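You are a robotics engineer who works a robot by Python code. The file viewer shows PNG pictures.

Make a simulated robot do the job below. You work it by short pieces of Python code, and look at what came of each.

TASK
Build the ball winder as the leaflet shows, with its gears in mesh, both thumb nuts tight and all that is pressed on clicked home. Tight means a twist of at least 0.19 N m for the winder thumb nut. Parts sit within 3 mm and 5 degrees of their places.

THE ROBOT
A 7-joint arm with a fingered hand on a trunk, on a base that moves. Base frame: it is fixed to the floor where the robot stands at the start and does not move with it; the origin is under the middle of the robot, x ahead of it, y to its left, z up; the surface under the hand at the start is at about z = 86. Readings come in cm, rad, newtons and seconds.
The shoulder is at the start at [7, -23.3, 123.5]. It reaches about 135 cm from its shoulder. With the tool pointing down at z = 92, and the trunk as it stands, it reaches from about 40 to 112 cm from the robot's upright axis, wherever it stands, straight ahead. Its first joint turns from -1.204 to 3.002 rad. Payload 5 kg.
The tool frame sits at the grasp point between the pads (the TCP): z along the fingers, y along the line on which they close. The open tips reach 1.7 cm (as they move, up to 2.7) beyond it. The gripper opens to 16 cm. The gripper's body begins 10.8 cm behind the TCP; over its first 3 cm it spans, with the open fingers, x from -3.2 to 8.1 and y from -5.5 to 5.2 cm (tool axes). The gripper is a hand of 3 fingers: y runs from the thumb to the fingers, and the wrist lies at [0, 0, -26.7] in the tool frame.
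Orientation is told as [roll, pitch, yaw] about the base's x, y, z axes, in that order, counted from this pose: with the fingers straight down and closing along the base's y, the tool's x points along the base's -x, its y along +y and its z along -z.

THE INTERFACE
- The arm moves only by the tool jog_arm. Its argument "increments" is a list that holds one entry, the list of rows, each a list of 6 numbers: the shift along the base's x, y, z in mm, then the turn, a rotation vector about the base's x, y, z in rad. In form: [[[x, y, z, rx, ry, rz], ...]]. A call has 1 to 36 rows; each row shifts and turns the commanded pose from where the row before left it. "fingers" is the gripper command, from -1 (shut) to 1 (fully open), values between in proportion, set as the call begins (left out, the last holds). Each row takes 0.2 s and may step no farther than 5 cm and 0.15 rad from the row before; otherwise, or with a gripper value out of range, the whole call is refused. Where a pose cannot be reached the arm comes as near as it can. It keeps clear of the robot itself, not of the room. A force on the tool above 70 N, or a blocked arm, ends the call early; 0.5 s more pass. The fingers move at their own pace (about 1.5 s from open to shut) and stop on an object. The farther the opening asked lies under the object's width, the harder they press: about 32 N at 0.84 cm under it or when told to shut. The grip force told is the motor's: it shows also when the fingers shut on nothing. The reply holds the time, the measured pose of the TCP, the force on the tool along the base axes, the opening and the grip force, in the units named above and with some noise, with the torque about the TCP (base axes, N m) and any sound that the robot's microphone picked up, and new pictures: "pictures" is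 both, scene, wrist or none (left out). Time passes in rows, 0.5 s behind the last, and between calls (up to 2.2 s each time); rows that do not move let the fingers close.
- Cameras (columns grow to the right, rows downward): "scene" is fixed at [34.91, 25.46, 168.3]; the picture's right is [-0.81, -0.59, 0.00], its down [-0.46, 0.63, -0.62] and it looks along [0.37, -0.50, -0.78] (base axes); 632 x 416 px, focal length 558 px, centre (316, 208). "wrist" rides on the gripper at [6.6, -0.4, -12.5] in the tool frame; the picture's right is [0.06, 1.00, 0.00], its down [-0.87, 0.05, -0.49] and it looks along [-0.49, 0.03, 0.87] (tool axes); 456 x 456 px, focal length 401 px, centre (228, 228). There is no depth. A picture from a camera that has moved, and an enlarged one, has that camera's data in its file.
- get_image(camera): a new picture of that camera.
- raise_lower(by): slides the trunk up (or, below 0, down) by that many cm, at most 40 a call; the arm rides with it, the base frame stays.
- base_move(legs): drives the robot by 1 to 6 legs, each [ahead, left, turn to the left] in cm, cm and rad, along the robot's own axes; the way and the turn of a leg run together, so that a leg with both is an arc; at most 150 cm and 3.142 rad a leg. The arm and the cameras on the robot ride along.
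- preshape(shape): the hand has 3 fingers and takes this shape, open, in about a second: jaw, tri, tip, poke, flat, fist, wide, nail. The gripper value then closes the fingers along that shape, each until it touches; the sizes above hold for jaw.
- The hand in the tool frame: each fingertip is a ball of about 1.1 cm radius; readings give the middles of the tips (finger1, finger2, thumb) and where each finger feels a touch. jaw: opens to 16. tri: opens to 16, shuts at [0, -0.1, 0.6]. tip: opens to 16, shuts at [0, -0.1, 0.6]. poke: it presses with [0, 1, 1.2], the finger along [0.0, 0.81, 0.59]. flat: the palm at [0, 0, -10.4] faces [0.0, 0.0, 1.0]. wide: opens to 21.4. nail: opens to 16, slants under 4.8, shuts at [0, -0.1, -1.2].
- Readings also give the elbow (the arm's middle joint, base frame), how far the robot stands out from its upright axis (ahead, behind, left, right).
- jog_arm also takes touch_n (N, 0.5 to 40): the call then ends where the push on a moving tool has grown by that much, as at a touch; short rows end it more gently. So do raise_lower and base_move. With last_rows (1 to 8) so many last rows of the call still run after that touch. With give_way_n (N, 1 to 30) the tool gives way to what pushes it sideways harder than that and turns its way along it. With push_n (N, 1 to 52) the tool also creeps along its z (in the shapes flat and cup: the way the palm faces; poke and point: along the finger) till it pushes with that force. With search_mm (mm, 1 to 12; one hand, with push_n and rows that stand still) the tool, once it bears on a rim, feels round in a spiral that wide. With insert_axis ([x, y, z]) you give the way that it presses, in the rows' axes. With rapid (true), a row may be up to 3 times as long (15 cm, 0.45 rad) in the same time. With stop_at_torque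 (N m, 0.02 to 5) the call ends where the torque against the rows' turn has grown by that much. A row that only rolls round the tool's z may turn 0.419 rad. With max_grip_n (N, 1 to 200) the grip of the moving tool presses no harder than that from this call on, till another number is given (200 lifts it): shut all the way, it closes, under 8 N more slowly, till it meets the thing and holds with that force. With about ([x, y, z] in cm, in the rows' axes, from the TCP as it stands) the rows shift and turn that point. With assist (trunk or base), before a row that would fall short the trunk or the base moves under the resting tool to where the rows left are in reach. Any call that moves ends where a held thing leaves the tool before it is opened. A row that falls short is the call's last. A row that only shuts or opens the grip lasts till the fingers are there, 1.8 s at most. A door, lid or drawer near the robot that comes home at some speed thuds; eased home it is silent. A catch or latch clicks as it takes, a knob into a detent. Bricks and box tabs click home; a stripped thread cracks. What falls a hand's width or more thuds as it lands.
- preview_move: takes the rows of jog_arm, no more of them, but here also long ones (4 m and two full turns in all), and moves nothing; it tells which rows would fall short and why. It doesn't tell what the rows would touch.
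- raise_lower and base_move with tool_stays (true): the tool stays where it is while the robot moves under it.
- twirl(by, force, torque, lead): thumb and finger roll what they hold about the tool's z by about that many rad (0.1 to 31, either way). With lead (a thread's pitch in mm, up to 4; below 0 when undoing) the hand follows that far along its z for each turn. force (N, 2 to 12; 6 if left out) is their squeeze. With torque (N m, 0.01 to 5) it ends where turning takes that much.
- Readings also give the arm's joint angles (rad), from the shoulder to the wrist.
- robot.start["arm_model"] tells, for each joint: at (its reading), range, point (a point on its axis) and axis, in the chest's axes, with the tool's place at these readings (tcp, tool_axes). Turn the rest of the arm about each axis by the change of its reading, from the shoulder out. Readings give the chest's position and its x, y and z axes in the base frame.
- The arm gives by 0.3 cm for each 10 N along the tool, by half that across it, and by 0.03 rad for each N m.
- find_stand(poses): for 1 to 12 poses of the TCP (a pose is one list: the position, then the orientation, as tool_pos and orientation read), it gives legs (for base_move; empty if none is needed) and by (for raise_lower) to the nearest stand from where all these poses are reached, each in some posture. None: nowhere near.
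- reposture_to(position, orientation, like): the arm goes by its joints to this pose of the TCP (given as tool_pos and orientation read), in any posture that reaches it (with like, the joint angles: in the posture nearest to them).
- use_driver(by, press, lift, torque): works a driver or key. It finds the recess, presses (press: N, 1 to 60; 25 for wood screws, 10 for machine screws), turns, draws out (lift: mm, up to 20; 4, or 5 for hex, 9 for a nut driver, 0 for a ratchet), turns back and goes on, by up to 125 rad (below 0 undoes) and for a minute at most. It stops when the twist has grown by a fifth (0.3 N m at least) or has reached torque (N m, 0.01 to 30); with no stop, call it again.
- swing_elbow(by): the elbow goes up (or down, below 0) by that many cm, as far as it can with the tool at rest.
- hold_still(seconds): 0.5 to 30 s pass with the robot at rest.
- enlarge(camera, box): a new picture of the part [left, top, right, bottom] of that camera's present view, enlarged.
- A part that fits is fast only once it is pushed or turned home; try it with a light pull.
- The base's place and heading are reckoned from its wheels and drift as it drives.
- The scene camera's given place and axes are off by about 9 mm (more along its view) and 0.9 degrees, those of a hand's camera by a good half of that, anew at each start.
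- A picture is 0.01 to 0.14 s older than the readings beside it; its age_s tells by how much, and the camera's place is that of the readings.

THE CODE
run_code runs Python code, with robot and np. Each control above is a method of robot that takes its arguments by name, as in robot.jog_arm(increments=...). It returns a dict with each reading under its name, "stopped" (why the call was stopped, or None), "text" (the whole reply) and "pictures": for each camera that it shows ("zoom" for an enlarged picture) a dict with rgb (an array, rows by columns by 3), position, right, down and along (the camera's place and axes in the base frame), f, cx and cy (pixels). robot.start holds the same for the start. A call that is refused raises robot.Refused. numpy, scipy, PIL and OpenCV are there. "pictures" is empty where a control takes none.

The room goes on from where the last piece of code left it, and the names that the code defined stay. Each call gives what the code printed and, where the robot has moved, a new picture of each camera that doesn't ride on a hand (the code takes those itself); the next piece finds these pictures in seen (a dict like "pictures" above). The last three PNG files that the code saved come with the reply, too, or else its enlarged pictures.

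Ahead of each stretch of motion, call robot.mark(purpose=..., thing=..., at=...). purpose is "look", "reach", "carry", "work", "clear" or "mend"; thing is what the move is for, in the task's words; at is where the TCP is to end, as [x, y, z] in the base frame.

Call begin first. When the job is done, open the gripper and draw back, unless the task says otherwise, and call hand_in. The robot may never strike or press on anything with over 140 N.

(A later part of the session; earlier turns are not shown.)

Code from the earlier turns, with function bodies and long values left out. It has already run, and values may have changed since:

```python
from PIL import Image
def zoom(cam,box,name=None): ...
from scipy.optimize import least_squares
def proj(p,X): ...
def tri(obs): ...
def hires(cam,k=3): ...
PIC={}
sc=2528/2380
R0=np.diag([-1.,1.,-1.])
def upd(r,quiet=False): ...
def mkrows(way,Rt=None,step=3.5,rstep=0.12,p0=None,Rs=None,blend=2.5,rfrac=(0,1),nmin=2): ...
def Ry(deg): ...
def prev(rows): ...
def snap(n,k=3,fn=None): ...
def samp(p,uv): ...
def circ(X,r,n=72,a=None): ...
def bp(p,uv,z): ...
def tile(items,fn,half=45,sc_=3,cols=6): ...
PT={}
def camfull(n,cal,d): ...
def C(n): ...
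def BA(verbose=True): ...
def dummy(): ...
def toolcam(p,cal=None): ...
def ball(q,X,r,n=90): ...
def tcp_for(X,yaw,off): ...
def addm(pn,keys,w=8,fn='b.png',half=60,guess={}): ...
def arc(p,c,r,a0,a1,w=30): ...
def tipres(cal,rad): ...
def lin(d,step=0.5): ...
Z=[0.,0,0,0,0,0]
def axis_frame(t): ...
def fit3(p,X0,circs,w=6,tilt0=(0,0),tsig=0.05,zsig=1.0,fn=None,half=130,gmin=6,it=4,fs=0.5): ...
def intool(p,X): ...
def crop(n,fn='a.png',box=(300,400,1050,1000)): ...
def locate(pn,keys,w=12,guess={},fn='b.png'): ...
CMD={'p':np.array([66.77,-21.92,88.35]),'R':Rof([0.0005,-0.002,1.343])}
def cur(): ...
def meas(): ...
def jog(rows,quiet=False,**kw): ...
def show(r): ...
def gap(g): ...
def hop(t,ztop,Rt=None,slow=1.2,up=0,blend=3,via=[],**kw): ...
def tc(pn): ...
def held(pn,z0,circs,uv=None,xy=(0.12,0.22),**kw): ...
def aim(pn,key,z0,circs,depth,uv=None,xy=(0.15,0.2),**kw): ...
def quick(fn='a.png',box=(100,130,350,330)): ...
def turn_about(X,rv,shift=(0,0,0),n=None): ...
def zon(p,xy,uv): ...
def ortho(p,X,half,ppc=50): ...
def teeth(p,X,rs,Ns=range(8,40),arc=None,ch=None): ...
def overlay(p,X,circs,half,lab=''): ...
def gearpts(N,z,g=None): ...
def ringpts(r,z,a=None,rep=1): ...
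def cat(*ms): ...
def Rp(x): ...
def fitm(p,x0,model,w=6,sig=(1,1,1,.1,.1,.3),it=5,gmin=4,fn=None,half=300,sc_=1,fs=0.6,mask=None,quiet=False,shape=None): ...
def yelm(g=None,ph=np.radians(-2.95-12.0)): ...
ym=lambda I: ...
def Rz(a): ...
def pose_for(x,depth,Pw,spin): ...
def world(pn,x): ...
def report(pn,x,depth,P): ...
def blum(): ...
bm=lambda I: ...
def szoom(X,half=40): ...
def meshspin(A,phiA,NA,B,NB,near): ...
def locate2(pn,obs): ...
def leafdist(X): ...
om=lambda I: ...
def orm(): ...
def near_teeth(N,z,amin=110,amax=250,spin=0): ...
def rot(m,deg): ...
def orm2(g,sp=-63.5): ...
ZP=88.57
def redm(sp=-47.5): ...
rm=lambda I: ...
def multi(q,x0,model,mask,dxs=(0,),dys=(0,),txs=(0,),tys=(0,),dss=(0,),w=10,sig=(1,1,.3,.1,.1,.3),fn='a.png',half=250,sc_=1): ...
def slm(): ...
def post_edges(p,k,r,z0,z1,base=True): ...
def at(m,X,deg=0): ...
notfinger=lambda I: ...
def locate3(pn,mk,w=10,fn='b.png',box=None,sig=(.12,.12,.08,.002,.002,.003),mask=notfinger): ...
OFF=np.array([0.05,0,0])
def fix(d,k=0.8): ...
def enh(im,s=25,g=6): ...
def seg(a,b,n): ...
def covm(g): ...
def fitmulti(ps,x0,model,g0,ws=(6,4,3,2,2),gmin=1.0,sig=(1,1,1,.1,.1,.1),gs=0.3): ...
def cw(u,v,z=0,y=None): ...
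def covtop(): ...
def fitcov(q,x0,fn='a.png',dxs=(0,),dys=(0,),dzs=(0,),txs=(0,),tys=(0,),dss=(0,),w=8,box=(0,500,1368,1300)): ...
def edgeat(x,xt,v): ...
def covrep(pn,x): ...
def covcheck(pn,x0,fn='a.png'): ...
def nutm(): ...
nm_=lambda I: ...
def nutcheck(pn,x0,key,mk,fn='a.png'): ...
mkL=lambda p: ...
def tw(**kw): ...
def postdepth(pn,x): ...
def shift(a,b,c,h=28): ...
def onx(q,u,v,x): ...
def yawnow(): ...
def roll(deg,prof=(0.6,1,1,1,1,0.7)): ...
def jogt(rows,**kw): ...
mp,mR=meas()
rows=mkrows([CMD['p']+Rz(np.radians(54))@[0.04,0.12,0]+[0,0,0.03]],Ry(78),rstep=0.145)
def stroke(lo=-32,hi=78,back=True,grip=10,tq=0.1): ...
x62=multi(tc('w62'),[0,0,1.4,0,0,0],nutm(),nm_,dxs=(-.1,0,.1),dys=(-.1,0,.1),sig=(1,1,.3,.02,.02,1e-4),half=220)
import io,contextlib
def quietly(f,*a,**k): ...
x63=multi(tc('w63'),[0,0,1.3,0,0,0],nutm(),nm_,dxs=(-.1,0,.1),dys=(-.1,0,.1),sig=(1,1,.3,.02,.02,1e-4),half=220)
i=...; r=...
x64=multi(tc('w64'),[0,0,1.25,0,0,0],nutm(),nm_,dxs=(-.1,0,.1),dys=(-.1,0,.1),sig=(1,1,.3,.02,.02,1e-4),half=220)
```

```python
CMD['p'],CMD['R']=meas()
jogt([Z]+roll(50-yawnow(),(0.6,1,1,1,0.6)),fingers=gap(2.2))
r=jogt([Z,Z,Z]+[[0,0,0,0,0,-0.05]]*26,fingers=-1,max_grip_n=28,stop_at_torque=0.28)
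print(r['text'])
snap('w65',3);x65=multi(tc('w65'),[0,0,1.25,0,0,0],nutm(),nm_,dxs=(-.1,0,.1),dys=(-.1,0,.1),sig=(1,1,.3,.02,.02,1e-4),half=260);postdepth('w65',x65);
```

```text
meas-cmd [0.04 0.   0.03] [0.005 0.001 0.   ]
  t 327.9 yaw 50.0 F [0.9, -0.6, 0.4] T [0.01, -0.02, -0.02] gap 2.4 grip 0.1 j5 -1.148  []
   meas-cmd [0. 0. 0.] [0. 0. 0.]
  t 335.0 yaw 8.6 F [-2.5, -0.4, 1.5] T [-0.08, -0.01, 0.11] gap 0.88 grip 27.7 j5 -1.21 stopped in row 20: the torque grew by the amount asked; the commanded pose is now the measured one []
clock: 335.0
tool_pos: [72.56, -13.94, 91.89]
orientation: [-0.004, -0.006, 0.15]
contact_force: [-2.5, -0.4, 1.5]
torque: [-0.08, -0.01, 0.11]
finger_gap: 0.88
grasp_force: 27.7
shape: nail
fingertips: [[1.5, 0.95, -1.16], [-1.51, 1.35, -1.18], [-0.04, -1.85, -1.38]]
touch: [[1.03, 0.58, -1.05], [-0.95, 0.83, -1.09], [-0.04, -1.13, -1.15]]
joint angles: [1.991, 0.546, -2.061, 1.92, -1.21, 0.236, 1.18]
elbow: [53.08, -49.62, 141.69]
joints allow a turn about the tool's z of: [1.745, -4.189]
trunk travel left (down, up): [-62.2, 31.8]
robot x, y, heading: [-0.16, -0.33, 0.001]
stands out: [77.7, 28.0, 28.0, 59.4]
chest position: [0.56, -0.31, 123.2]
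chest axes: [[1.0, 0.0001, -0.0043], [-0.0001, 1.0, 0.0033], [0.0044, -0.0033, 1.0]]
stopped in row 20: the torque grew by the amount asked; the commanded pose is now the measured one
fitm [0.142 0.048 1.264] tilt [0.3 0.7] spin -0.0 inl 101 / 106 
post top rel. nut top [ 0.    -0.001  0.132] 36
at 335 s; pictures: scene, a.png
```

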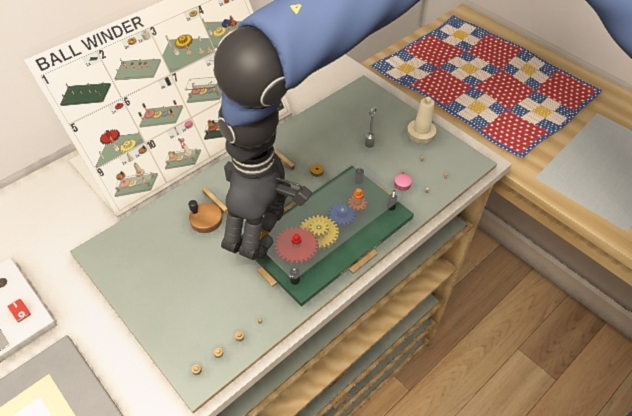

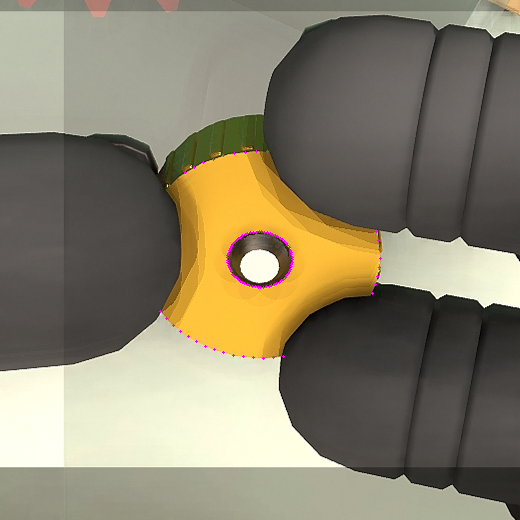

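```python
r=jogt([[0,0,0,0,0,-0.035]]*4+[Z]*2,stop_at_torque=0.3)
print([l for l in r['text'].split('\n') if 'mean' in l or 'torque' in l])
```

```text
meas-cmd [ 0.02 -0.14  0.03] [-0.005 -0.005  0.008]
  t 337.1 yaw 1.0 F [0.0, -2.7, 1.1] T [-0.1, -0.06, 0.33] gap 0.88 grip 28.5 j5 -1.223  []
['mean force: [0.36, -2.13, 1.23]', 'torque: [-0.1, -0.06, 0.33]']
at 337 s; pictures: scene
```

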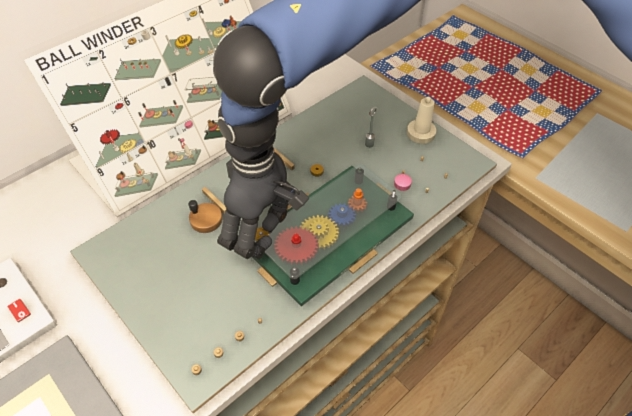

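```python
robot.mark(purpose='clear',thing='first thumb nut',at=[72.6,-13.9,95.5])
jog([Z],fingers=gap(3.3),quiet=True,max_grip_n=12)
t=tcp_for(PT['nut1'],-11,[0.0,0.15,0])+OFF;t[2]=87.55
robot.mark(purpose='reach',thing='second thumb nut',at=[t[0],t[1],87.1])
rows=hop(t,95.5,Ry(-11),blend=2.2,rfrac=(0.17,0.7));prev(rows)
r=jog(rows);print(r['fingertips'])
snap('w66',3);crop('w66',box=(200,100,1200,1100))
x66=multi(tc('w66'),[0,0.15,88.43-r['tool_pos'][2],0,0,0],nutm(),nm_,dxs=(-.2,0,.2),dys=(-.2,0,.2),sig=(1,1,.3,.01,.01,1e-4),fn=None)
```

```text
meas-cmd [ 0.04 -0.1   0.02] [ 0.    -0.001 -0.005]
every row is in reach
fingertips at the last pose, as now bent (base frame): [[74.8, -32.0, 88.7], [77.8, -32.6, 88.8], [75.2, -37.7, 88.8]]
clock:341.8 | tool_pos:[75.88, -34.96, 87.4] | orientation:[0.005, -0.004, -0.197] | contact_force:[-0.5, 0.3, 0.1] | torque:[0.02, -0.01, 0.01] | finger_gap:3.37 | grasp_force:0.1 | joint angles:[1.97, 0.819, -2.157, 1.815, -1.227, 0.185, 1.148]
   meas-cmd [ 0.15 -0.19 -0.15] [ 0.004 -0.005 -0.005]
[[1.5, 2.71, -1.18], [-1.54, 2.69, -1.25], [-0.06, -2.82, -1.35]]
fitm [-0.114  0.381  1.   ] tilt [-0.3  0.2] spin -0.0 inl 136 / 145
at 342 s; pictures: scene, a.png
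```

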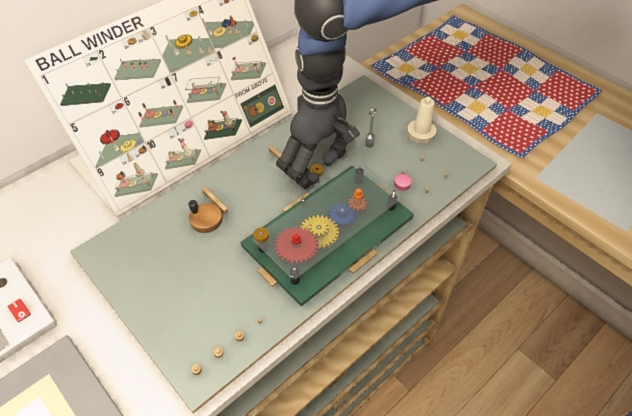

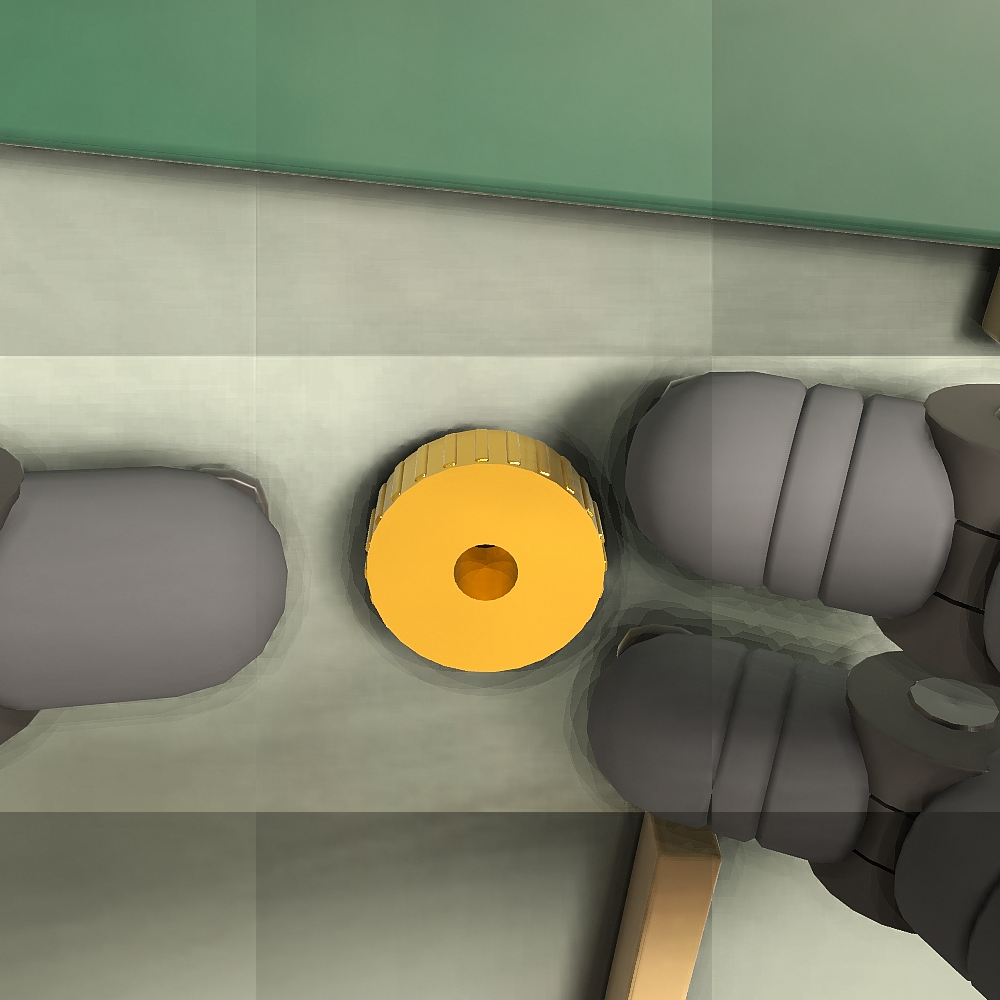

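```python
r=jog(lin([-0.04,0.23,-0.1])+lin([0,0,-0.4],0.1),touch_n=3)
snap('w67',3)
x67=multi(tc('w67'),[0.0,0.15,1.3,0,0,0],nutm(),nm_,dxs=(-.15,0,.15),dys=(-.15,0,.15),sig=(1,1,.3,.01,.01,1e-4),fn=None)
assert np.hypot(x67[0]-0.03,x67[1]-0.15)<0.25 and x67[2]>1.2
pk,Rk=cur()
r=jog([Z]*6,fingers=-1,max_grip_n=8,push_n=3);print(r['fingertips'])
CMD['p'][:2]=pk[:2];CMD['R']=Rk
assert r['grasp_force']>5 and 0.8<r['finger_gap']<1.5
xs=np.array([0.02,0.06,1.42,0,0,0])
t,Rt=pose_for(xs,1.25,PT['pFR']+OFF+[0,0.1,0.6],np.radians(96));print(t)
robot.mark(purpose='carry',thing='second thumb nut',at=[t[0],t[1],92.1])
rows=hop(t,96.0,Rt,slow=0.8,up=0.8,blend=2,rstep=0.145,rfrac=(0.2,0.93));prev(rows)
jog(rows)
snap('w68',3)
x68=multi(tc('w68'),xs,nutm(),nm_,dxs=(-.08,.08),dys=(-.08,.08),txs=(-2,2,6),tys=(-2,2),sig=(1,1,.2,.1,.1,1e-4),fn=None,half=220)
mkR=lambda p:cat(at(yelm(),[66.48,-21.885,90.9],4.1),at(ringpts(0.8,0),[*PT['ax4'][:2],92.15]),at(ringpts(0.49,0),[*PT['ax4'][:2],93.0]),at(ringpts(0.185,0,np.arange(0,360,15.)),PT['pBR']),at(ringpts(0.185,0,np.arange(0,360,15.)),PT['pFL']),at(ringpts(0.8,0),[*PT['pFR'][:2],91.42]),at(ringpts(0.8,0),[*PT['pBR'][:2],91.42]))
p=locate3('w68',mkR,box=(0,300,1000,1368))
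d,a,sp,B=report('w68',x68,1.25,PT['pFR'])
```

```text
clock:343.0 | tool_pos:[75.68, -34.77, 87.08] | orientation:[0.005, -0.004, -0.197] | contact_force:[-0.9, -0.2, 1.7] | torque:[0.01, -0.01, 0.0] | finger_gap:3.38 | grasp_force:0.1 | joint angles:[1.963, 0.819, -2.155, 1.819, -1.223, 0.18, 1.154]
   >> ['touch: [-, [-1.33, 2.08, -0.17], [0.08, -2.84, -0.13]]']
   meas-cmd [-0.01 -0.23  0.03] [ 0.004 -0.005 -0.005]
fitm [0.09  0.201 1.387] tilt [-0.2  0.2] spin 0.0 inl 138 / 144 
clock:344.9 | tool_pos:[75.69, -34.73, 87.08] | orientation:[0.005, -0.004, -0.197] | contact_force:[1.5, 0.5, 1.4] | torque:[-0.01, -0.03, 0.02] | finger_gap:1.27 | grasp_force:8.3 | joint angles:[1.962, 0.819, -2.154, 1.819, -1.223, 0.178, 1.154]
   >> ['mean force: [-0.04, -0.3, 2.54]', 'touch: [[0.9, 0.83, -1.27], [-1.05, 1.09, -1.03], [0.05, -1.08, -1.29]]']
   meas-cmd [0. 0. 0.] [0. 0. 0.]
[[1.51, 1.4, -1.28], [-1.48, 1.49, -1.2], [0.04, -1.97, -1.38]]
[ 59.408 -34.464  93.67 ]
every row is in reach
fingertips at the last pose, as now bent (base frame): [[58.2, -36.2, 94.9], [57.8, -33.2, 94.8], [61.4, -34.4, 95.0]]
clock:349.9 | tool_pos:[59.41, -34.6, 93.43] | orientation:[0.0, -0.004, 1.671] | contact_force:[0.8, -0.4, 0.7] | torque:[0.01, 0.0, 0.0] | finger_gap:1.17 | grasp_force:8.8 | joint angles:[2.201, 0.977, -2.236, 2.227, -1.269, 0.19, -0.506]
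   >> ['touch: [[0.91, 0.62, -1.31], [-0.9, 0.93, -1.2], [0.0, -1.15, -1.31]]']
   meas-cmd [ 0.   -0.14 -0.24] [ 0.004  0.    -0.005]
fitm [0.047 0.029 1.451] tilt [2.  2.5] spin 0.0 inl 104 / 108 
locate w68 [-0.005 -0.012  0.001 -0.087  0.059 -0.063] inl 312 / 826
axis [0.022 0.046 0.999] spin 95.84 mouth [ 59.182 -34.755  93.781] pin-mouth [ 0.115  0.205 -0.54 ]
at 350 s; pictures: scene, b.png
```

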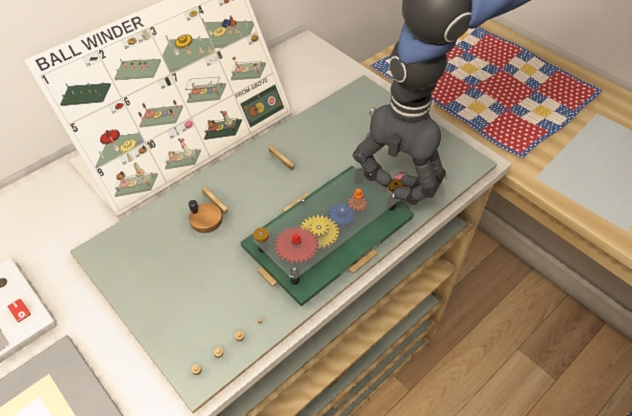

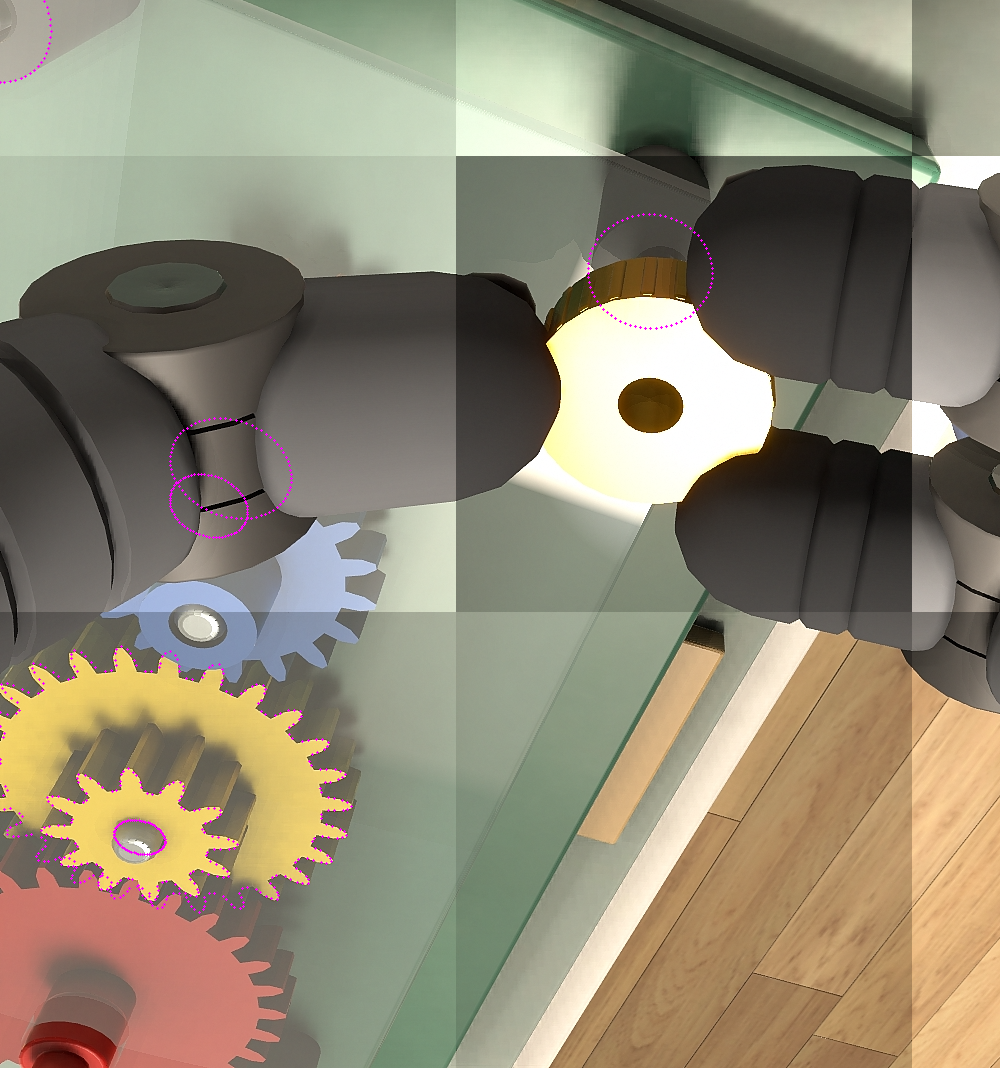

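```python
mkR=lambda p:cat(at(gearpts(12,0),[66.48,-21.885,90.9],4.1),at(ringpts(0.9,0),[65.25,-27.29,91.15]),at(ringpts(0.445,0),[65.25,-27.29,91.15]),at(ringpts(0.8,0),[*PT['pBR'][:2],91.42]),post_edges(p,'pFR',.8,ZP,91.0),at(ringpts(0.8,0),[*PT['pFR'][:2],91.42]))
p=locate3('w68',mkR,fn=None,sig=(.12,.12,.08,.0005,.0005,.0008),mask=None)
d,a,sp,B=report('w68',x68,1.25,PT['pFR'])
im=enh(p['rgb'],15,3)
for u in proj(p,cat(post_edges(p,'pFR',.8,ZP,91.0),at(ringpts(0.8,0),[*PT['pFR'][:2],91.42]),at(ringpts(0.37,0),[*PT['pFR'][:2],91.42]),at(ringpts(0.37,0),[*PT['pFR'][:2],91.9]))[0]):im[int(u[1]),int(u[0])]=(255,0,255)
Image.fromarray(im[420:620,550:760]).resize((840,800),Image.NEAREST).save('a.png')
x68=multi(tc('w68'),x68,nutm(),nm_,dxs=(-.05,.05),txs=(-2,0),tys=(-2,0),sig=(1,1,.2,.1,.1,1e-4),fn='b.png',half=170,sc_=2)
```

```text
locate w68 [ 0.    -0.009  0.003 -0.055  0.048 -0.112] inl 314 / 466
axis [0.025 0.041 0.999] spin 95.96 mouth [ 59.216 -34.768  93.73 ] pin-mouth [ 0.081  0.218 -0.49 ]
fitm [0.044 0.029 1.456] tilt [2.  2.5] spin 0.0 inl 104 / 108
at 350 s; pictures: a.png, b.png
```

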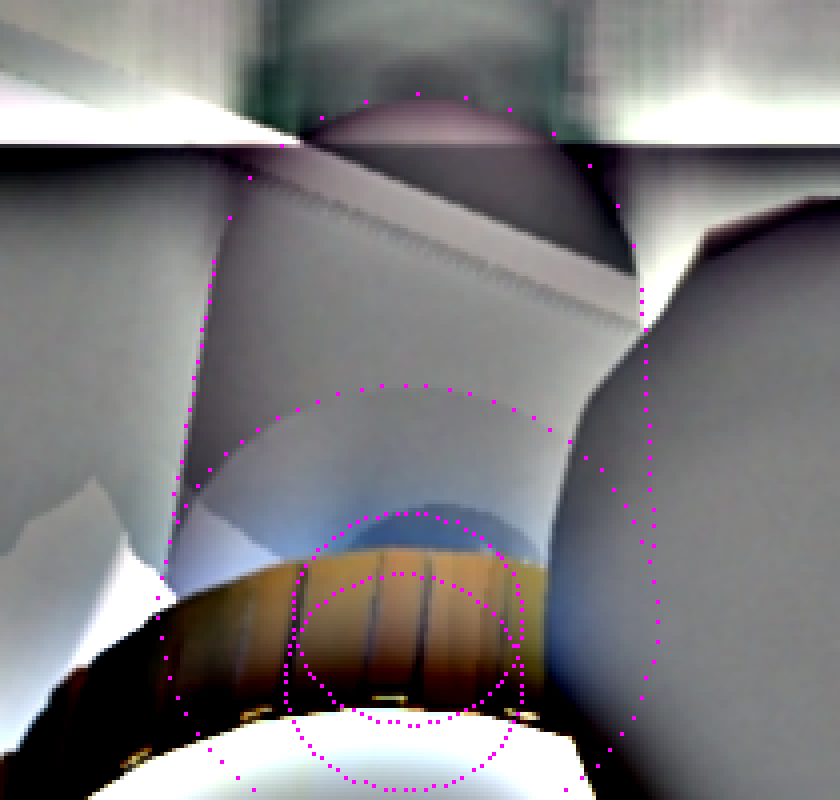

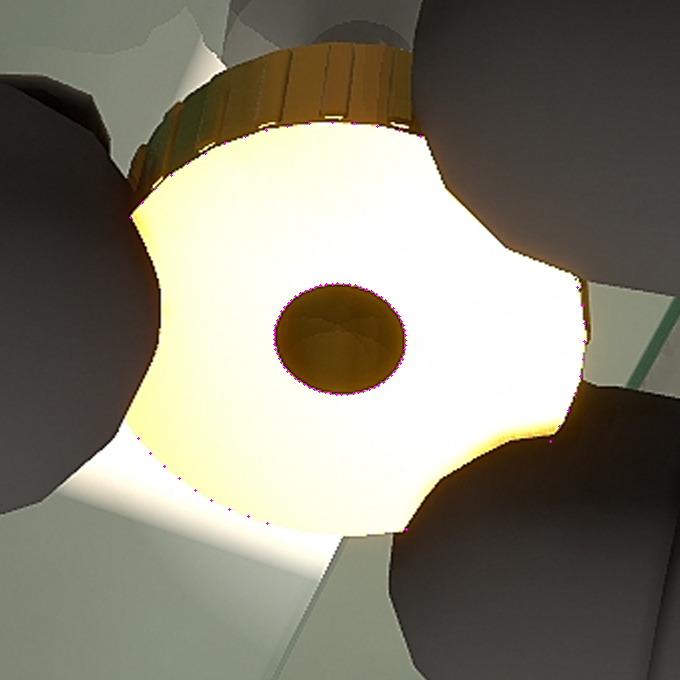

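```python
r=jog(lin([0.05,0.2,-0.15],0.25)+lin([0,0,-1.8],0.15),touch_n=3)
snap('w69',3);x69=multi(tc('w69'),x68,nutm(),nm_,dxs=(-.1,0,.1),dys=(-.1,.1),txs=(-2,0),tys=(-2,0),sig=(1,1,.3,.1,.1,1e-4),half=220);postdepth('w69',x69);
```

```text
clock:352.6 | tool_pos:[59.53, -34.47, 92.29] | orientation:[0.001, -0.008, 1.67] | contact_force:[0.9, -2.2, -0.2] | torque:[0.07, 0.01, 0.04] | finger_gap:1.09 | grasp_force:7.8 | joint angles:[2.175, 0.976, -2.236, 2.225, -1.255, 0.168, -0.503]
   >> ['touch: [[0.96, 0.73, -1.14], [-0.89, 0.83, -1.16], [-0.04, -1.12, -1.34]]', "stopped in row 11: the force on the tool changed by as much as was asked; the commanded pose now lies on the row's line, as far along as the tool got"]
   meas-cmd [ 0.07 -0.21  0.  ] [ 0.008  0.002 -0.006]
fitm [-0.018  0.055  1.409] tilt [-0.2  0.6] spin 0.0 inl 84 / 86 
post top rel. nut top [ 0.     0.    -0.288] 34
at 353 s; pictures: scene, a.png
```

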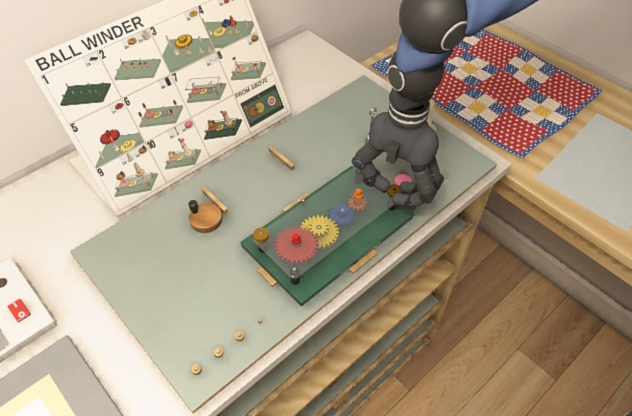

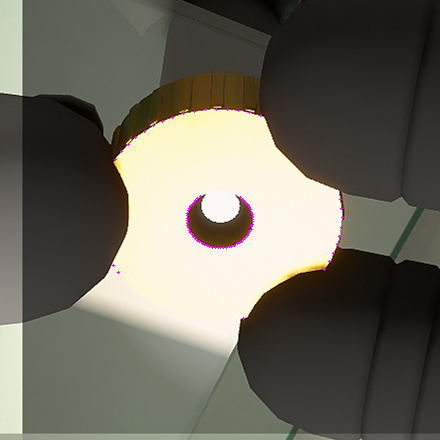

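```python
robot.mark(purpose='work',thing='second thumb nut',at=[59.45,-34.4,91.9])
def stroke(lo=-14,hi=96,grip=10,tq=0.1,first=False):
    pre=[[0,0,-0.5,0,0,0]] if first else [Z,Z]
    r=jogt(pre+roll(lo-yawnow()),fingers=-1,max_grip_n=grip,stop_at_torque=tq)
    if not r['stopped']: jogt([[0,0,-0.27,0,0,0]]+roll(hi-yawnow()),fingers=gap(2.2))
    return r
for i in range(3):
    r=quietly(stroke,first=(i==0))
    if r['stopped']:break
def nutlook(pn):
    snap(pn,3);x=multi(tc(pn),[0,0,1.35,0,0,0],nutm(),nm_,dxs=(-.1,0,.1),dys=(-.1,0,.1),sig=(1,1,.3,.02,.02,1e-4),half=220);postdepth(pn,x);return x
x70=nutlook('w70')
```

```text
t 354.4 yaw -14.4 F [-4.5, -3.6, 0.1] T [0.08, -0.09, 0.02] gap 1.07 grip 10.4 j5 -1.299  []
  t 357.5 yaw 95.5 F [-0.1, -1.1, 0.2] T [0.0, -0.02, 0.05] gap 2.23 grip 0.0 j5 -1.26  []
  t 360.2 yaw -14.7 F [0.6, -3.6, 0.8] T [0.04, -0.01, 0.01] gap 1.22 grip 10.3 j5 -1.302  []
  t 362.9 yaw 95.9 F [0.5, 0.2, 0.4] T [0.0, 0.01, 0.0] gap 2.17 grip 0.0 j5 -1.258  []
  t 365.5 yaw -14.7 F [-0.5, -3.8, -0.4] T [0.0, 0.02, 0.02] gap 1.28 grip 10.1 j5 -1.299  []
  t 368.0 yaw 95.5 F [0.1, -0.5, -0.2] T [0.08, -0.02, 0.01] gap 2.19 grip 0.0 j5 -1.258  []
fitm [-0.068  0.087  1.386] tilt [-0.4  0.4] spin -0.0 inl 112 / 117 
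post top rel. nut top [-0.    -0.002 -0.206] 36
at 368 s; pictures: scene, a.png
```

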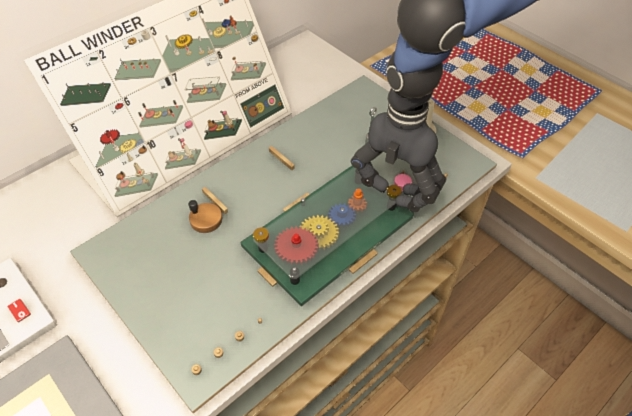

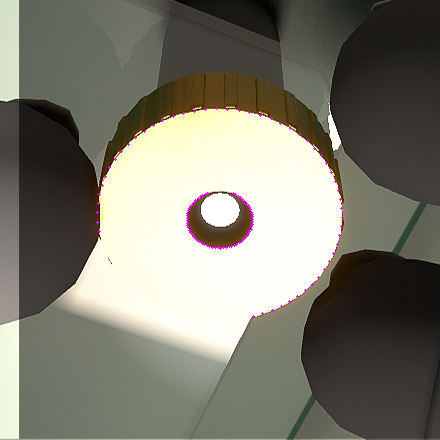

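```python
def stroke(lo=-14,hi=96,grip=10,tq=0.1,sh=(0,0,0)):
    r=jogt([[*sh,0,0,0],Z]+roll(lo-yawnow()),fingers=-1,max_grip_n=grip,stop_at_torque=tq)
    if not r['stopped']: jogt([[0,0,-0.27,0,0,0]]+roll(hi-yawnow()),fingers=gap(2.2))
    return r
for i in range(12):
    r=quietly(stroke,sh=(-0.4,-0.7,0) if i==0 else (0,0,0))
    if r['stopped'] or r['torque'][2]>0.1:break
print(i)
x71=nutlook('w71')
```

```text
t 370.6 yaw -14.6 F [-0.2, -3.3, 0.4] T [0.02, -0.01, 0.05] gap 1.17 grip 10.2 j5 -1.299  []
  t 373.3 yaw 95.9 F [0.5, -0.3, 0.3] T [0.03, -0.03, -0.03] gap 2.13 grip 0.0 j5 -1.262  []
  t 375.6 yaw -14.4 F [-5.0, -3.3, 2.2] T [-0.02, -0.05, 0.02] gap 1.2 grip 9.7 j5 -1.299  []
  t 378.5 yaw 95.7 F [0.5, 0.2, 0.1] T [0.0, 0.01, -0.02] gap 2.24 grip 0.0 j5 -1.258  []
  t 380.9 yaw -14.9 F [0.6, -2.2, 0.0] T [0.02, 0.0, 0.05] gap 1.1 grip 10.0 j5 -1.299  []
  t 383.6 yaw 95.9 F [-0.6, -0.6, 0.5] T [0.02, -0.01, 0.02] gap 2.2 grip 0.0 j5 -1.264  []
  t 386.2 yaw -14.6 F [-3.5, -4.1, 0.4] T [0.05, -0.04, 0.02] gap 1.37 grip 9.6 j5 -1.297  []
  t 389.6 yaw 95.5 F [-0.2, 0.1, -0.2] T [-0.02, 0.02, 0.01] gap 2.14 grip 0.2 j5 -1.26  []
  t 392.1 yaw -14.7 F [-2.9, 1.7, 0.2] T [-0.04, -0.03, 0.03] gap 0.99 grip 9.9 j5 -1.3  []
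  t 394.8 yaw 95.7 F [1.2, -0.5, 0.4] T [0.02, 0.03, 0.01] gap 2.27 grip 0.1 j5 -1.26  []
  t 397.3 yaw -14.6 F [-3.5, 0.3, -0.1] T [-0.02, -0.03, 0.01] gap 1.05 grip 6.9 j5 -1.3  []
  t 399.9 yaw 95.6 F [-0.2, 0.3, 0.2] T [0.03, 0.01, 0.02] gap 2.12 grip 0.1 j5 -1.258  []
  t 402.2 yaw -14.4 F [-5.1, 1.7, -0.2] T [0.0, -0.09, -0.01] gap 1.03 grip 9.8 j5 -1.297  []
  t 405.7 yaw 95.9 F [-0.3, 0.0, 0.0] T [0.0, 0.03, 0.01] gap 2.12 grip 0.1 j5 -1.262  []
  t 408.7 yaw -14.7 F [0.1, -0.2, -0.7] T [0.0, -0.02, -0.01] gap 0.52 grip 7.3 j5 -1.302  []
  t 411.4 yaw 95.9 F [-0.2, -0.6, 1.0] T [0.01, -0.04, 0.0] gap 2.18 grip 0.1 j5 -1.262  []
  t 413.9 yaw -14.6 F [1.8, -1.6, 2.3] T [-0.02, -0.01, 0.03] gap 1.03 grip 9.7 j5 -1.3  []
  t 416.7 yaw 95.7 F [0.7, 0.7, 0.4] T [0.01, -0.02, 0.02] gap 2.24 grip 0.0 j5 -1.262  []
  t 418.9 yaw -14.8 F [1.2, -1.8, 0.3] T [0.01, 0.02, 0.01] gap 1.03 grip 10.2 j5 -1.302  []
  t 421.6 yaw 95.7 F [1.1, -0.4, 0.6] T [-0.01, 0.01, -0.01] gap 2.2 grip 0.1 j5 -1.264  []
  t 424.1 yaw -14.8 F [1.5, -2.4, -0.2] T [0.03, 0.04, 0.05] gap 0.84 grip 9.8 j5 -1.299  []
  t 426.9 yaw 95.5 F [1.0, 0.2, 0.4] T [-0.02, -0.01, -0.05] gap 2.16 grip 0.1 j5 -1.262  []
  t 429.5 yaw -14.8 F [-0.8, -3.0, -0.5] T [0.02, -0.02, 0.01] gap 0.04 grip 9.4 j5 -1.3  []
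  t 432.2 yaw 95.5 F [0.5, -0.5, 0.8] T [0.04, -0.03, 0.02] gap 2.34 grip 0.0 j5 -1.262  []
11
fitm [ 0.004 -0.02   1.352] tilt [-0.1  0.3] spin 0.0 inl 124 / 128 
post top rel. nut top [-0.     0.001  0.118] 36
at 432 s; pictures: scene, a.png
```

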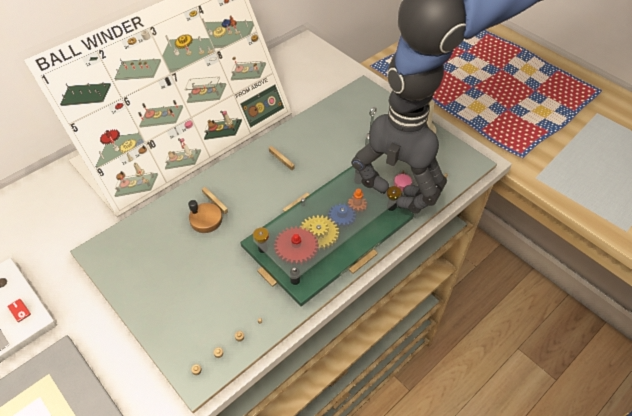

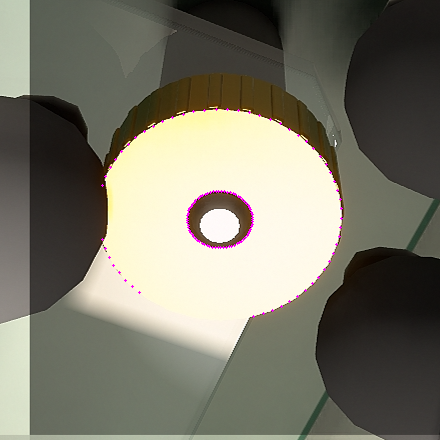

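```python
r=jogt([[0,0,-0.2,0,0,0],Z,Z]+[[0,0,0,0,0,-0.07]]*26,fingers=-1,max_grip_n=28,stop_at_torque=0.27)
print([l for l in r['text'].split('\n') if 'touch' in l or 'fingertips' in l])
x72=nutlook('w72')
```

```text
meas-cmd [0. 0. 0.] [0. 0. 0.]
  t 441.9 yaw 17.0 F [-3.3, -2.0, 0.2] T [0.0, -0.03, 0.12] gap 0.83 grip 27.9 j5 -1.293 stopped in row 25: the torque grew by the amount asked; the commanded pose is now the measured one []
['fingertips: [[1.43, 0.91, -1.28], [-1.5, 1.57, -1.35], [0.0, -1.84, -1.43]]', 'touch: [[0.94, 0.58, -1.29], [-0.94, 1.06, -1.3], [-0.02, -1.09, -1.29]]']
fitm [0.206 0.088 1.379] tilt [-3.2 -4.9] spin -0.0 inl 48 / 73 
post top rel. nut top [ 0.    -0.018  0.251] 36
at 442 s; pictures: scene, a.png
```

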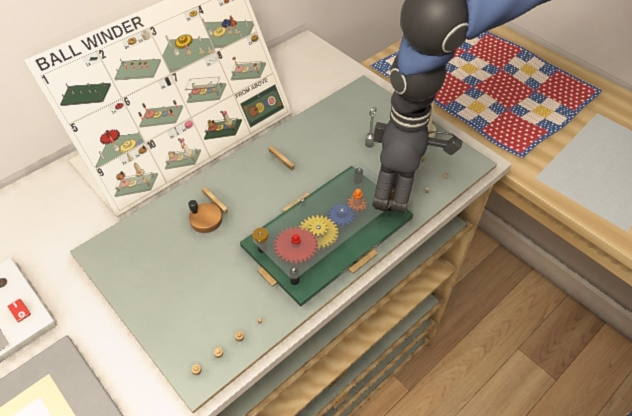

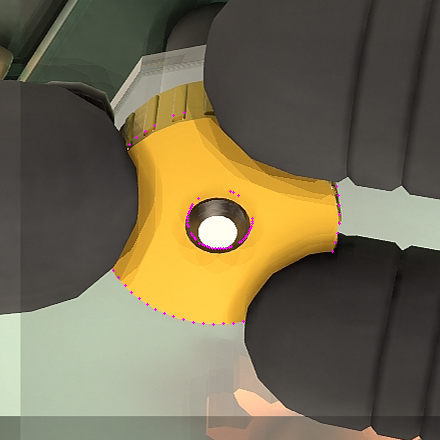

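```python
r=jogt([[0,0,0,0,0,-0.033]]*4+[Z]*2,stop_at_torque=0.3)
print([l for l in r['text'].split('\n') if 'mean' in l or 'torque' in l or 'touch' in l])
PIC['s7']=hires('scene',4)
for nme,c in {'FL corner':(1208,1215),'BL corner':(970,975),'strip':(1420,1080),'pFL':(1179,1080)}.items():print(nme,[shift('s6',b,c) for b in ('s7',)])
Image.fromarray(PIC['s7']['rgb'][640:1280,880:1700]).save('a.png')
```

```text
meas-cmd [-0.35 -0.26 -0.05] [ 0.007 -0.002  0.006]
  t 444.0 yaw 9.8 F [-3.4, 0.0, 2.6] T [0.0, -0.02, 0.32] gap 0.83 grip 27.9 j5 -1.3  []
['mean force: [-2.68, 0.14, 1.78]', 'torque: [0.0, -0.02, 0.32]', 'touch: [[0.91, 0.51, -1.23], [-1.04, 0.99, -1.17], [0.16, -1.12, -1.28]]']
FL corner [array([-3.72,  0.73], dtype=float32)]
BL corner [array([-2.88,  0.18], dtype=float32)]
strip [array([-1.05,  0.45], dtype=float32)]
pFL [array([-3.26,  0.58], dtype=float32)]
at 444 s; pictures: scene, a.png
```

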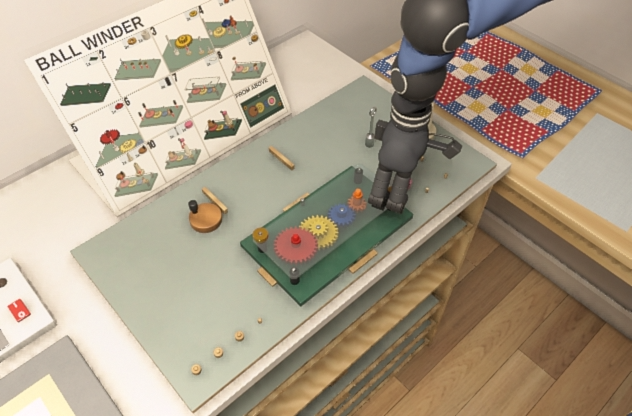

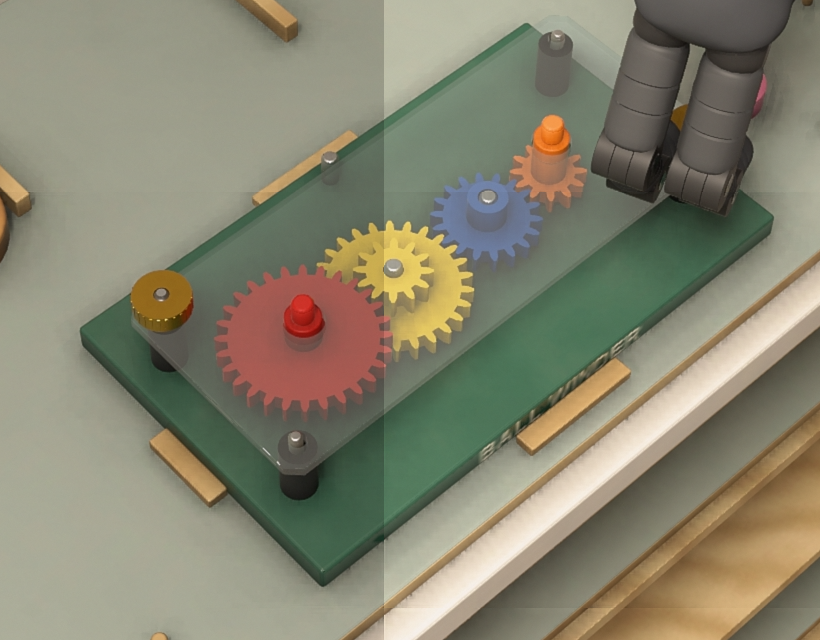

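```python
def revolve_sil(p,X,prof,n=6):
    """silhouette points of a body of revolution given as [(r,z),...] pieces"""
    v=p['position']-X;a0=np.arctan2(v[1],v[0]);L=np.hypot(v[0],v[1]);P=[];T=[]
    for (r0,z0),(r1,z1) in prof:
        k=(r1-r0)/(z1-z0)
        for t in (np.arange(n)+.5)/n:
            r=r0+(r1-r0)*t;z=z0+(z1-z0)*t;c=(r+k*(v[2]-z))/L
            if abs(c)<1:
                for s in (-1,1):
                    a=a0+s*np.arccos(c);P.append([r*np.cos(a),r*np.sin(a),z]);T.append([k*np.cos(a),k*np.sin(a),1])
    return np.array(P).reshape(-1,3),np.array(T).reshape(-1,3)
def arcs(p,X,r,z,side,n=30,span=80):
    v=p['position']-X;a0=np.degrees(np.arctan2(v[1],v[0]))
    return ringpts(r,z,np.linspace(-span,span,n)+a0+(0 if side=='near' else 180))
def fitrev(ps,X0,g0,mk,ws=(10,6,4,3,2.5),fn='a.png',half=130,sc_=2,gmin=2,gs=0.5,fixz=True):
    y=np.r_[X0,g0].astype(float);y0=y.copy()
    for ww in ws:
        D=[]
        for p in ps:
            P,T=mk(p,y[:3],y[3:]);P=P+y[:3];T=T/np.linalg.norm(T,axis=1)[:,None];H,W=p['rgb'].shape[:2]
            E=proj(p,P);Tt=proj(p,P+0.01*T)-E;Tt/=np.linalg.norm(Tt,axis=1)[:,None];N=np.stack([Tt[:,1],-Tt[:,0]],1)
            w_=ww*min(1,p['f']/np.linalg.norm(P[0]-p['position'])/45)**0.7
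            t=np.arange(-w_,w_+.01,0.25);uv=E[:,None]+N[:,None]*t[None,:,None];G=np.linalg.norm(np.gradient(samp(p,uv),axis=1)/0.25,axis=2)
            i=(G*np.exp(-0.5*(t/(1.2*w_))**2)).argmax(1);U=uv[np.arange(len(i)),i];ok=(i>0)&(i<len(t)-1)&(G.max(1)>gmin)&(U.min(1)>3)&(U[:,0]<W-3)&(U[:,1]<H-3)
            D.append((p,ok,U[ok],N[ok],len(P)))
        def res(y):
            out=[]
            for p,ok,U,N,n in D:
                P=mk(p,y[:3],y[3:])[0]
                out.append(((proj(p,P[ok]+y[:3])-U)*N).sum(1) if len(P)==n else np.full(len(U),50.))
            return np.r_[np.concatenate(out),(y[2]-y0[2])/(1e-3 if fixz else 1),(y[3:]-y0[3:])/gs]
        s=least_squares(res,y,loss='cauchy',f_scale=max(.6,ww/4));y=s.x
    print(y[:3],y[3:],'inl',(abs(s.fun)<1).sum(),'/',len(s.fun))
    if fn:tile([(p,proj(p,y[:3]+[0,0,np.ptp(mk(p,y[:3],y[3:])[0][:,2])/2]),[proj(p,mk(p,y[:3],y[3:])[0]+y[:3])],'') for p in ps],fn,half=half,sc_=sc_,cols=3)
    return y
ZM=87.18
def mkcrank(p,X,g): return cat(arcs(p,X,g[0],0,'near'),arcs(p,X,g[0]-0.03,g[1]-0.05,'far'),revolve_sil(p,X,[((g[0],0.1),(g[0],g[1]-0.2))],4))
print(tri([(C('w0'),1203,1098),(C('w1'),379,850),(C('s1'),774*sc,814*sc)]))
print('knob',tri([(C('w0'),1226,1213),(C('w1'),349,953),(C('s1'),727*sc,763*sc)]))
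ycr=fitrev([C(n) for n in ['w0','w1','s1']],[85.6,-14.2,ZM],[2.9,1.7],mkcrank,half=135,sc_=1,fn='a.png')
def mkcap(p,X,g): return cat(arcs(p,X,g[0],0,'near'),arcs(p,X,g[0]-0.01,g[1],'far'),arcs(p,X,g[0]-0.01,g[1],'near'))
print(tri([(C('w15'),1025,110),(C('s1'),1517*sc,679*sc)]))
ycap=fitrev([C(n) for n in ['w15','w43','s1']],[60.6,-42.5,ZM],[1.6,1.3],mkcap,half=135,sc_=1,fn='b.png')
zoom('scene',[345,88,465,167],'c.png');
```

```text
(array([ 85.526, -13.802,  88.411]), [np.float64(0.01583976982801471), np.float64(0.016235392317333893), np.float64(0.010709807097950974)])
knob (array([ 87.355, -13.302,  91.36 ]), [np.float64(0.0687949388158387), np.float64(0.08420291233753527), np.float64(0.06537106081588874)])
[ 85.635 -13.936  87.18 ] [3.022 1.463] inl 119 / 163
(array([ 60.837, -41.596,  88.33 ]), [np.float64(0.0017680293874652987), np.float64(0.0017680293874806005)])
[ 60.702 -42.405  87.18 ] [1.577 1.214] inl 84 / 121
at 444 s; pictures: a.png, b.png, c.png
```

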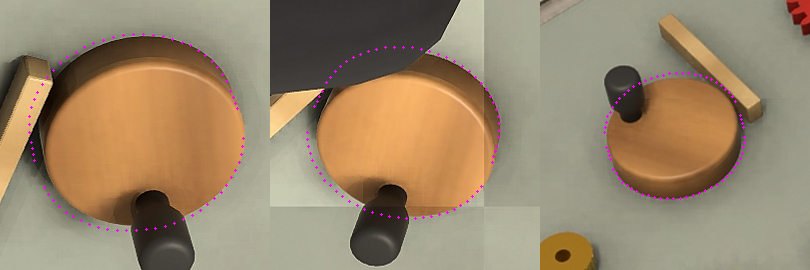

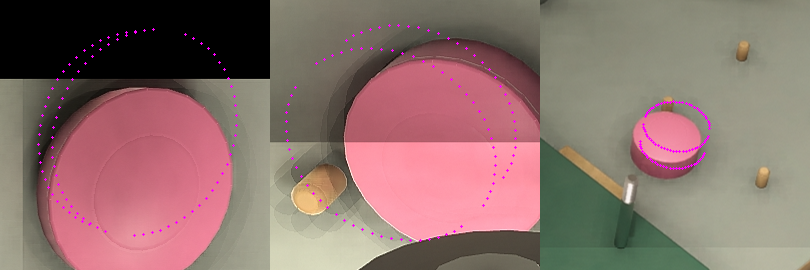

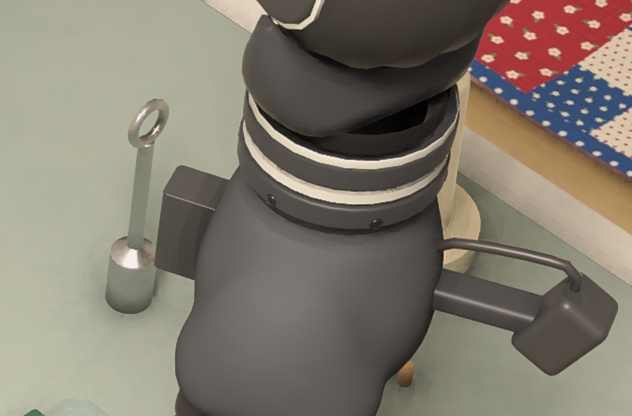

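```python
ycr=fitrev([C(n) for n in ['w0','w1','s1','w39']],[85.53,-13.8,ZM],[2.8,1.25],mkcrank,half=150,sc_=1,fn=None)
ycap=fitrev([C(n) for n in ['w15','w43','s1']],[60.84,-41.6,ZM],[1.6,1.15],mkcap,half=135,sc_=1,fn=None)
def mksp(p,X,g): return cat(arcs(p,X,g[0],0,'near'),arcs(p,X,g[0]-.02,g[1],'far'),arcs(p,X,g[0]-.02,g[1],'near'),arcs(p,X,g[2],g[1],'near',16),revolve_sil(p,X,[((g[2],g[1]),(g[3],g[4]))],14),arcs(p,X,g[3],g[4],'near',12),arcs(p,X,g[3],g[4],'far',12),arcs(p,X,0.48,g[5],'far',8))
ysp=fitrev([C('s1')],[64.3,-55.9,ZM],[2.6,1.2,1.6,1.1,8.5,9.3],mksp,fn=None,ws=(14,10,6,4,3))
def mkg(p,X,g): return cat(arcs(p,X,g[0],0,'near',14),revolve_sil(p,X,[((g[0],0.1),(g[0],g[1]-.1))],8),arcs(p,X,g[0],g[1],'near',14),revolve_sil(p,X,[((g[2],3.2),(g[2],7.5))],14))
yg=fitrev([C('s1')],[71.6,-47.5,ZM],[0.85,2.0,0.28],mkg,fn=None,ws=(10,6,4,3))
its=[]
for p,y,mk,h in [(C('w0'),ycr,mkcrank,1),(C('w43'),ycap,mkcap,.6),(C('s1'),ysp,mksp,4.5),(C('s1'),yg,mkg,4.5)]:its.append((p,proj(p,y[:3]+[0,0,h]),[proj(p,mk(p,y[:3],y[3:])[0]+y[:3])],''))
tile(its,'a.png',half=120,sc_=2,cols=2)
```

```text
[ 85.56  -13.794  87.18 ] [2.898 1.47 ] inl 237 / 244
[ 60.766 -41.537  87.18 ] [1.594 1.217] inl 235 / 262
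[ 64.426 -55.934  87.18 ] [2.921 1.277 1.65  1.321 8.388 9.314] inl 144 / 157
[ 71.472 -47.137  87.18 ] [0.897 2.421 0.291] inl 74 / 76
at 444 s; pictures: a.png
```

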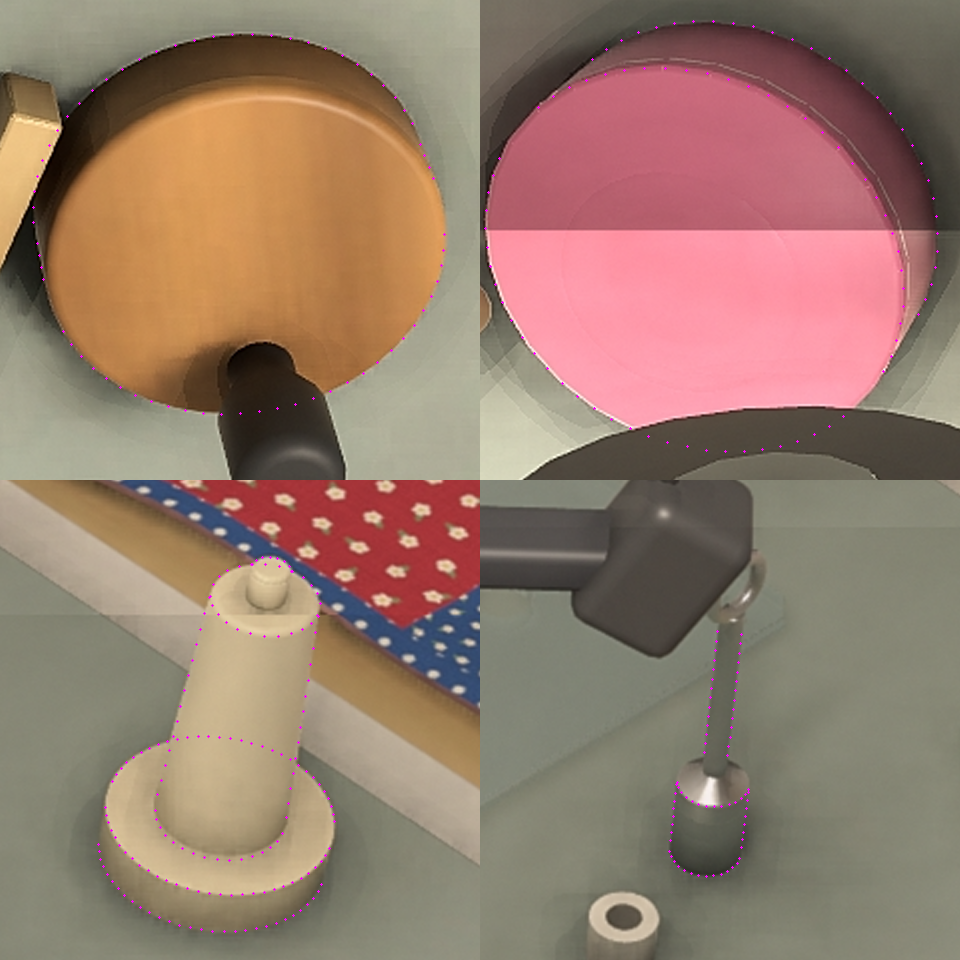

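```python
robot.mark(purpose='clear',thing='second thumb nut',at=[59.4,-34.5,96])
mp,mR=meas();CMD['p'][:2]=mp[:2]+[0.1,0.1]
jog([Z],fingers=gap(2.6),quiet=True,max_grip_n=14)
t=tcp_for(ycr[:3],72,[0.0,0.15,0])+OFF;t[2]=89.6
robot.mark(purpose='reach',thing='crank',at=[t[0],t[1],89.1])
p0,_=cur()
jog(mkrows([[p0[0],p0[1],96.5],[68,-26.5,99.5]],Ry(60),rfrac=(0.2,1)),quiet=True)
upd(robot.preshape(shape='tip'))
snap('w73',3,'a.png');PIC['s8']=hires('scene',4)
```

```text
meas-cmd [-0.03 -0.11 -0.11] [ 0.006 -0.001 -0.003]
   meas-cmd [-0.06 -0.14 -0.08] [ 0.008 -0.004 -0.005]
clock:449.2 | tool_pos:[67.94, -26.54, 99.48] | orientation:[0.002, -0.009, 1.044] | contact_force:[0.2, 0.4, -1.0] | torque:[-0.01, 0.02, 0.01] | finger_gap:15.39 | grasp_force:0.0 | joint angles:[2.159, 0.78, -2.11, 2.046, -1.288, 0.311, 0.157]
at 449 s; pictures: scene, a.png
```

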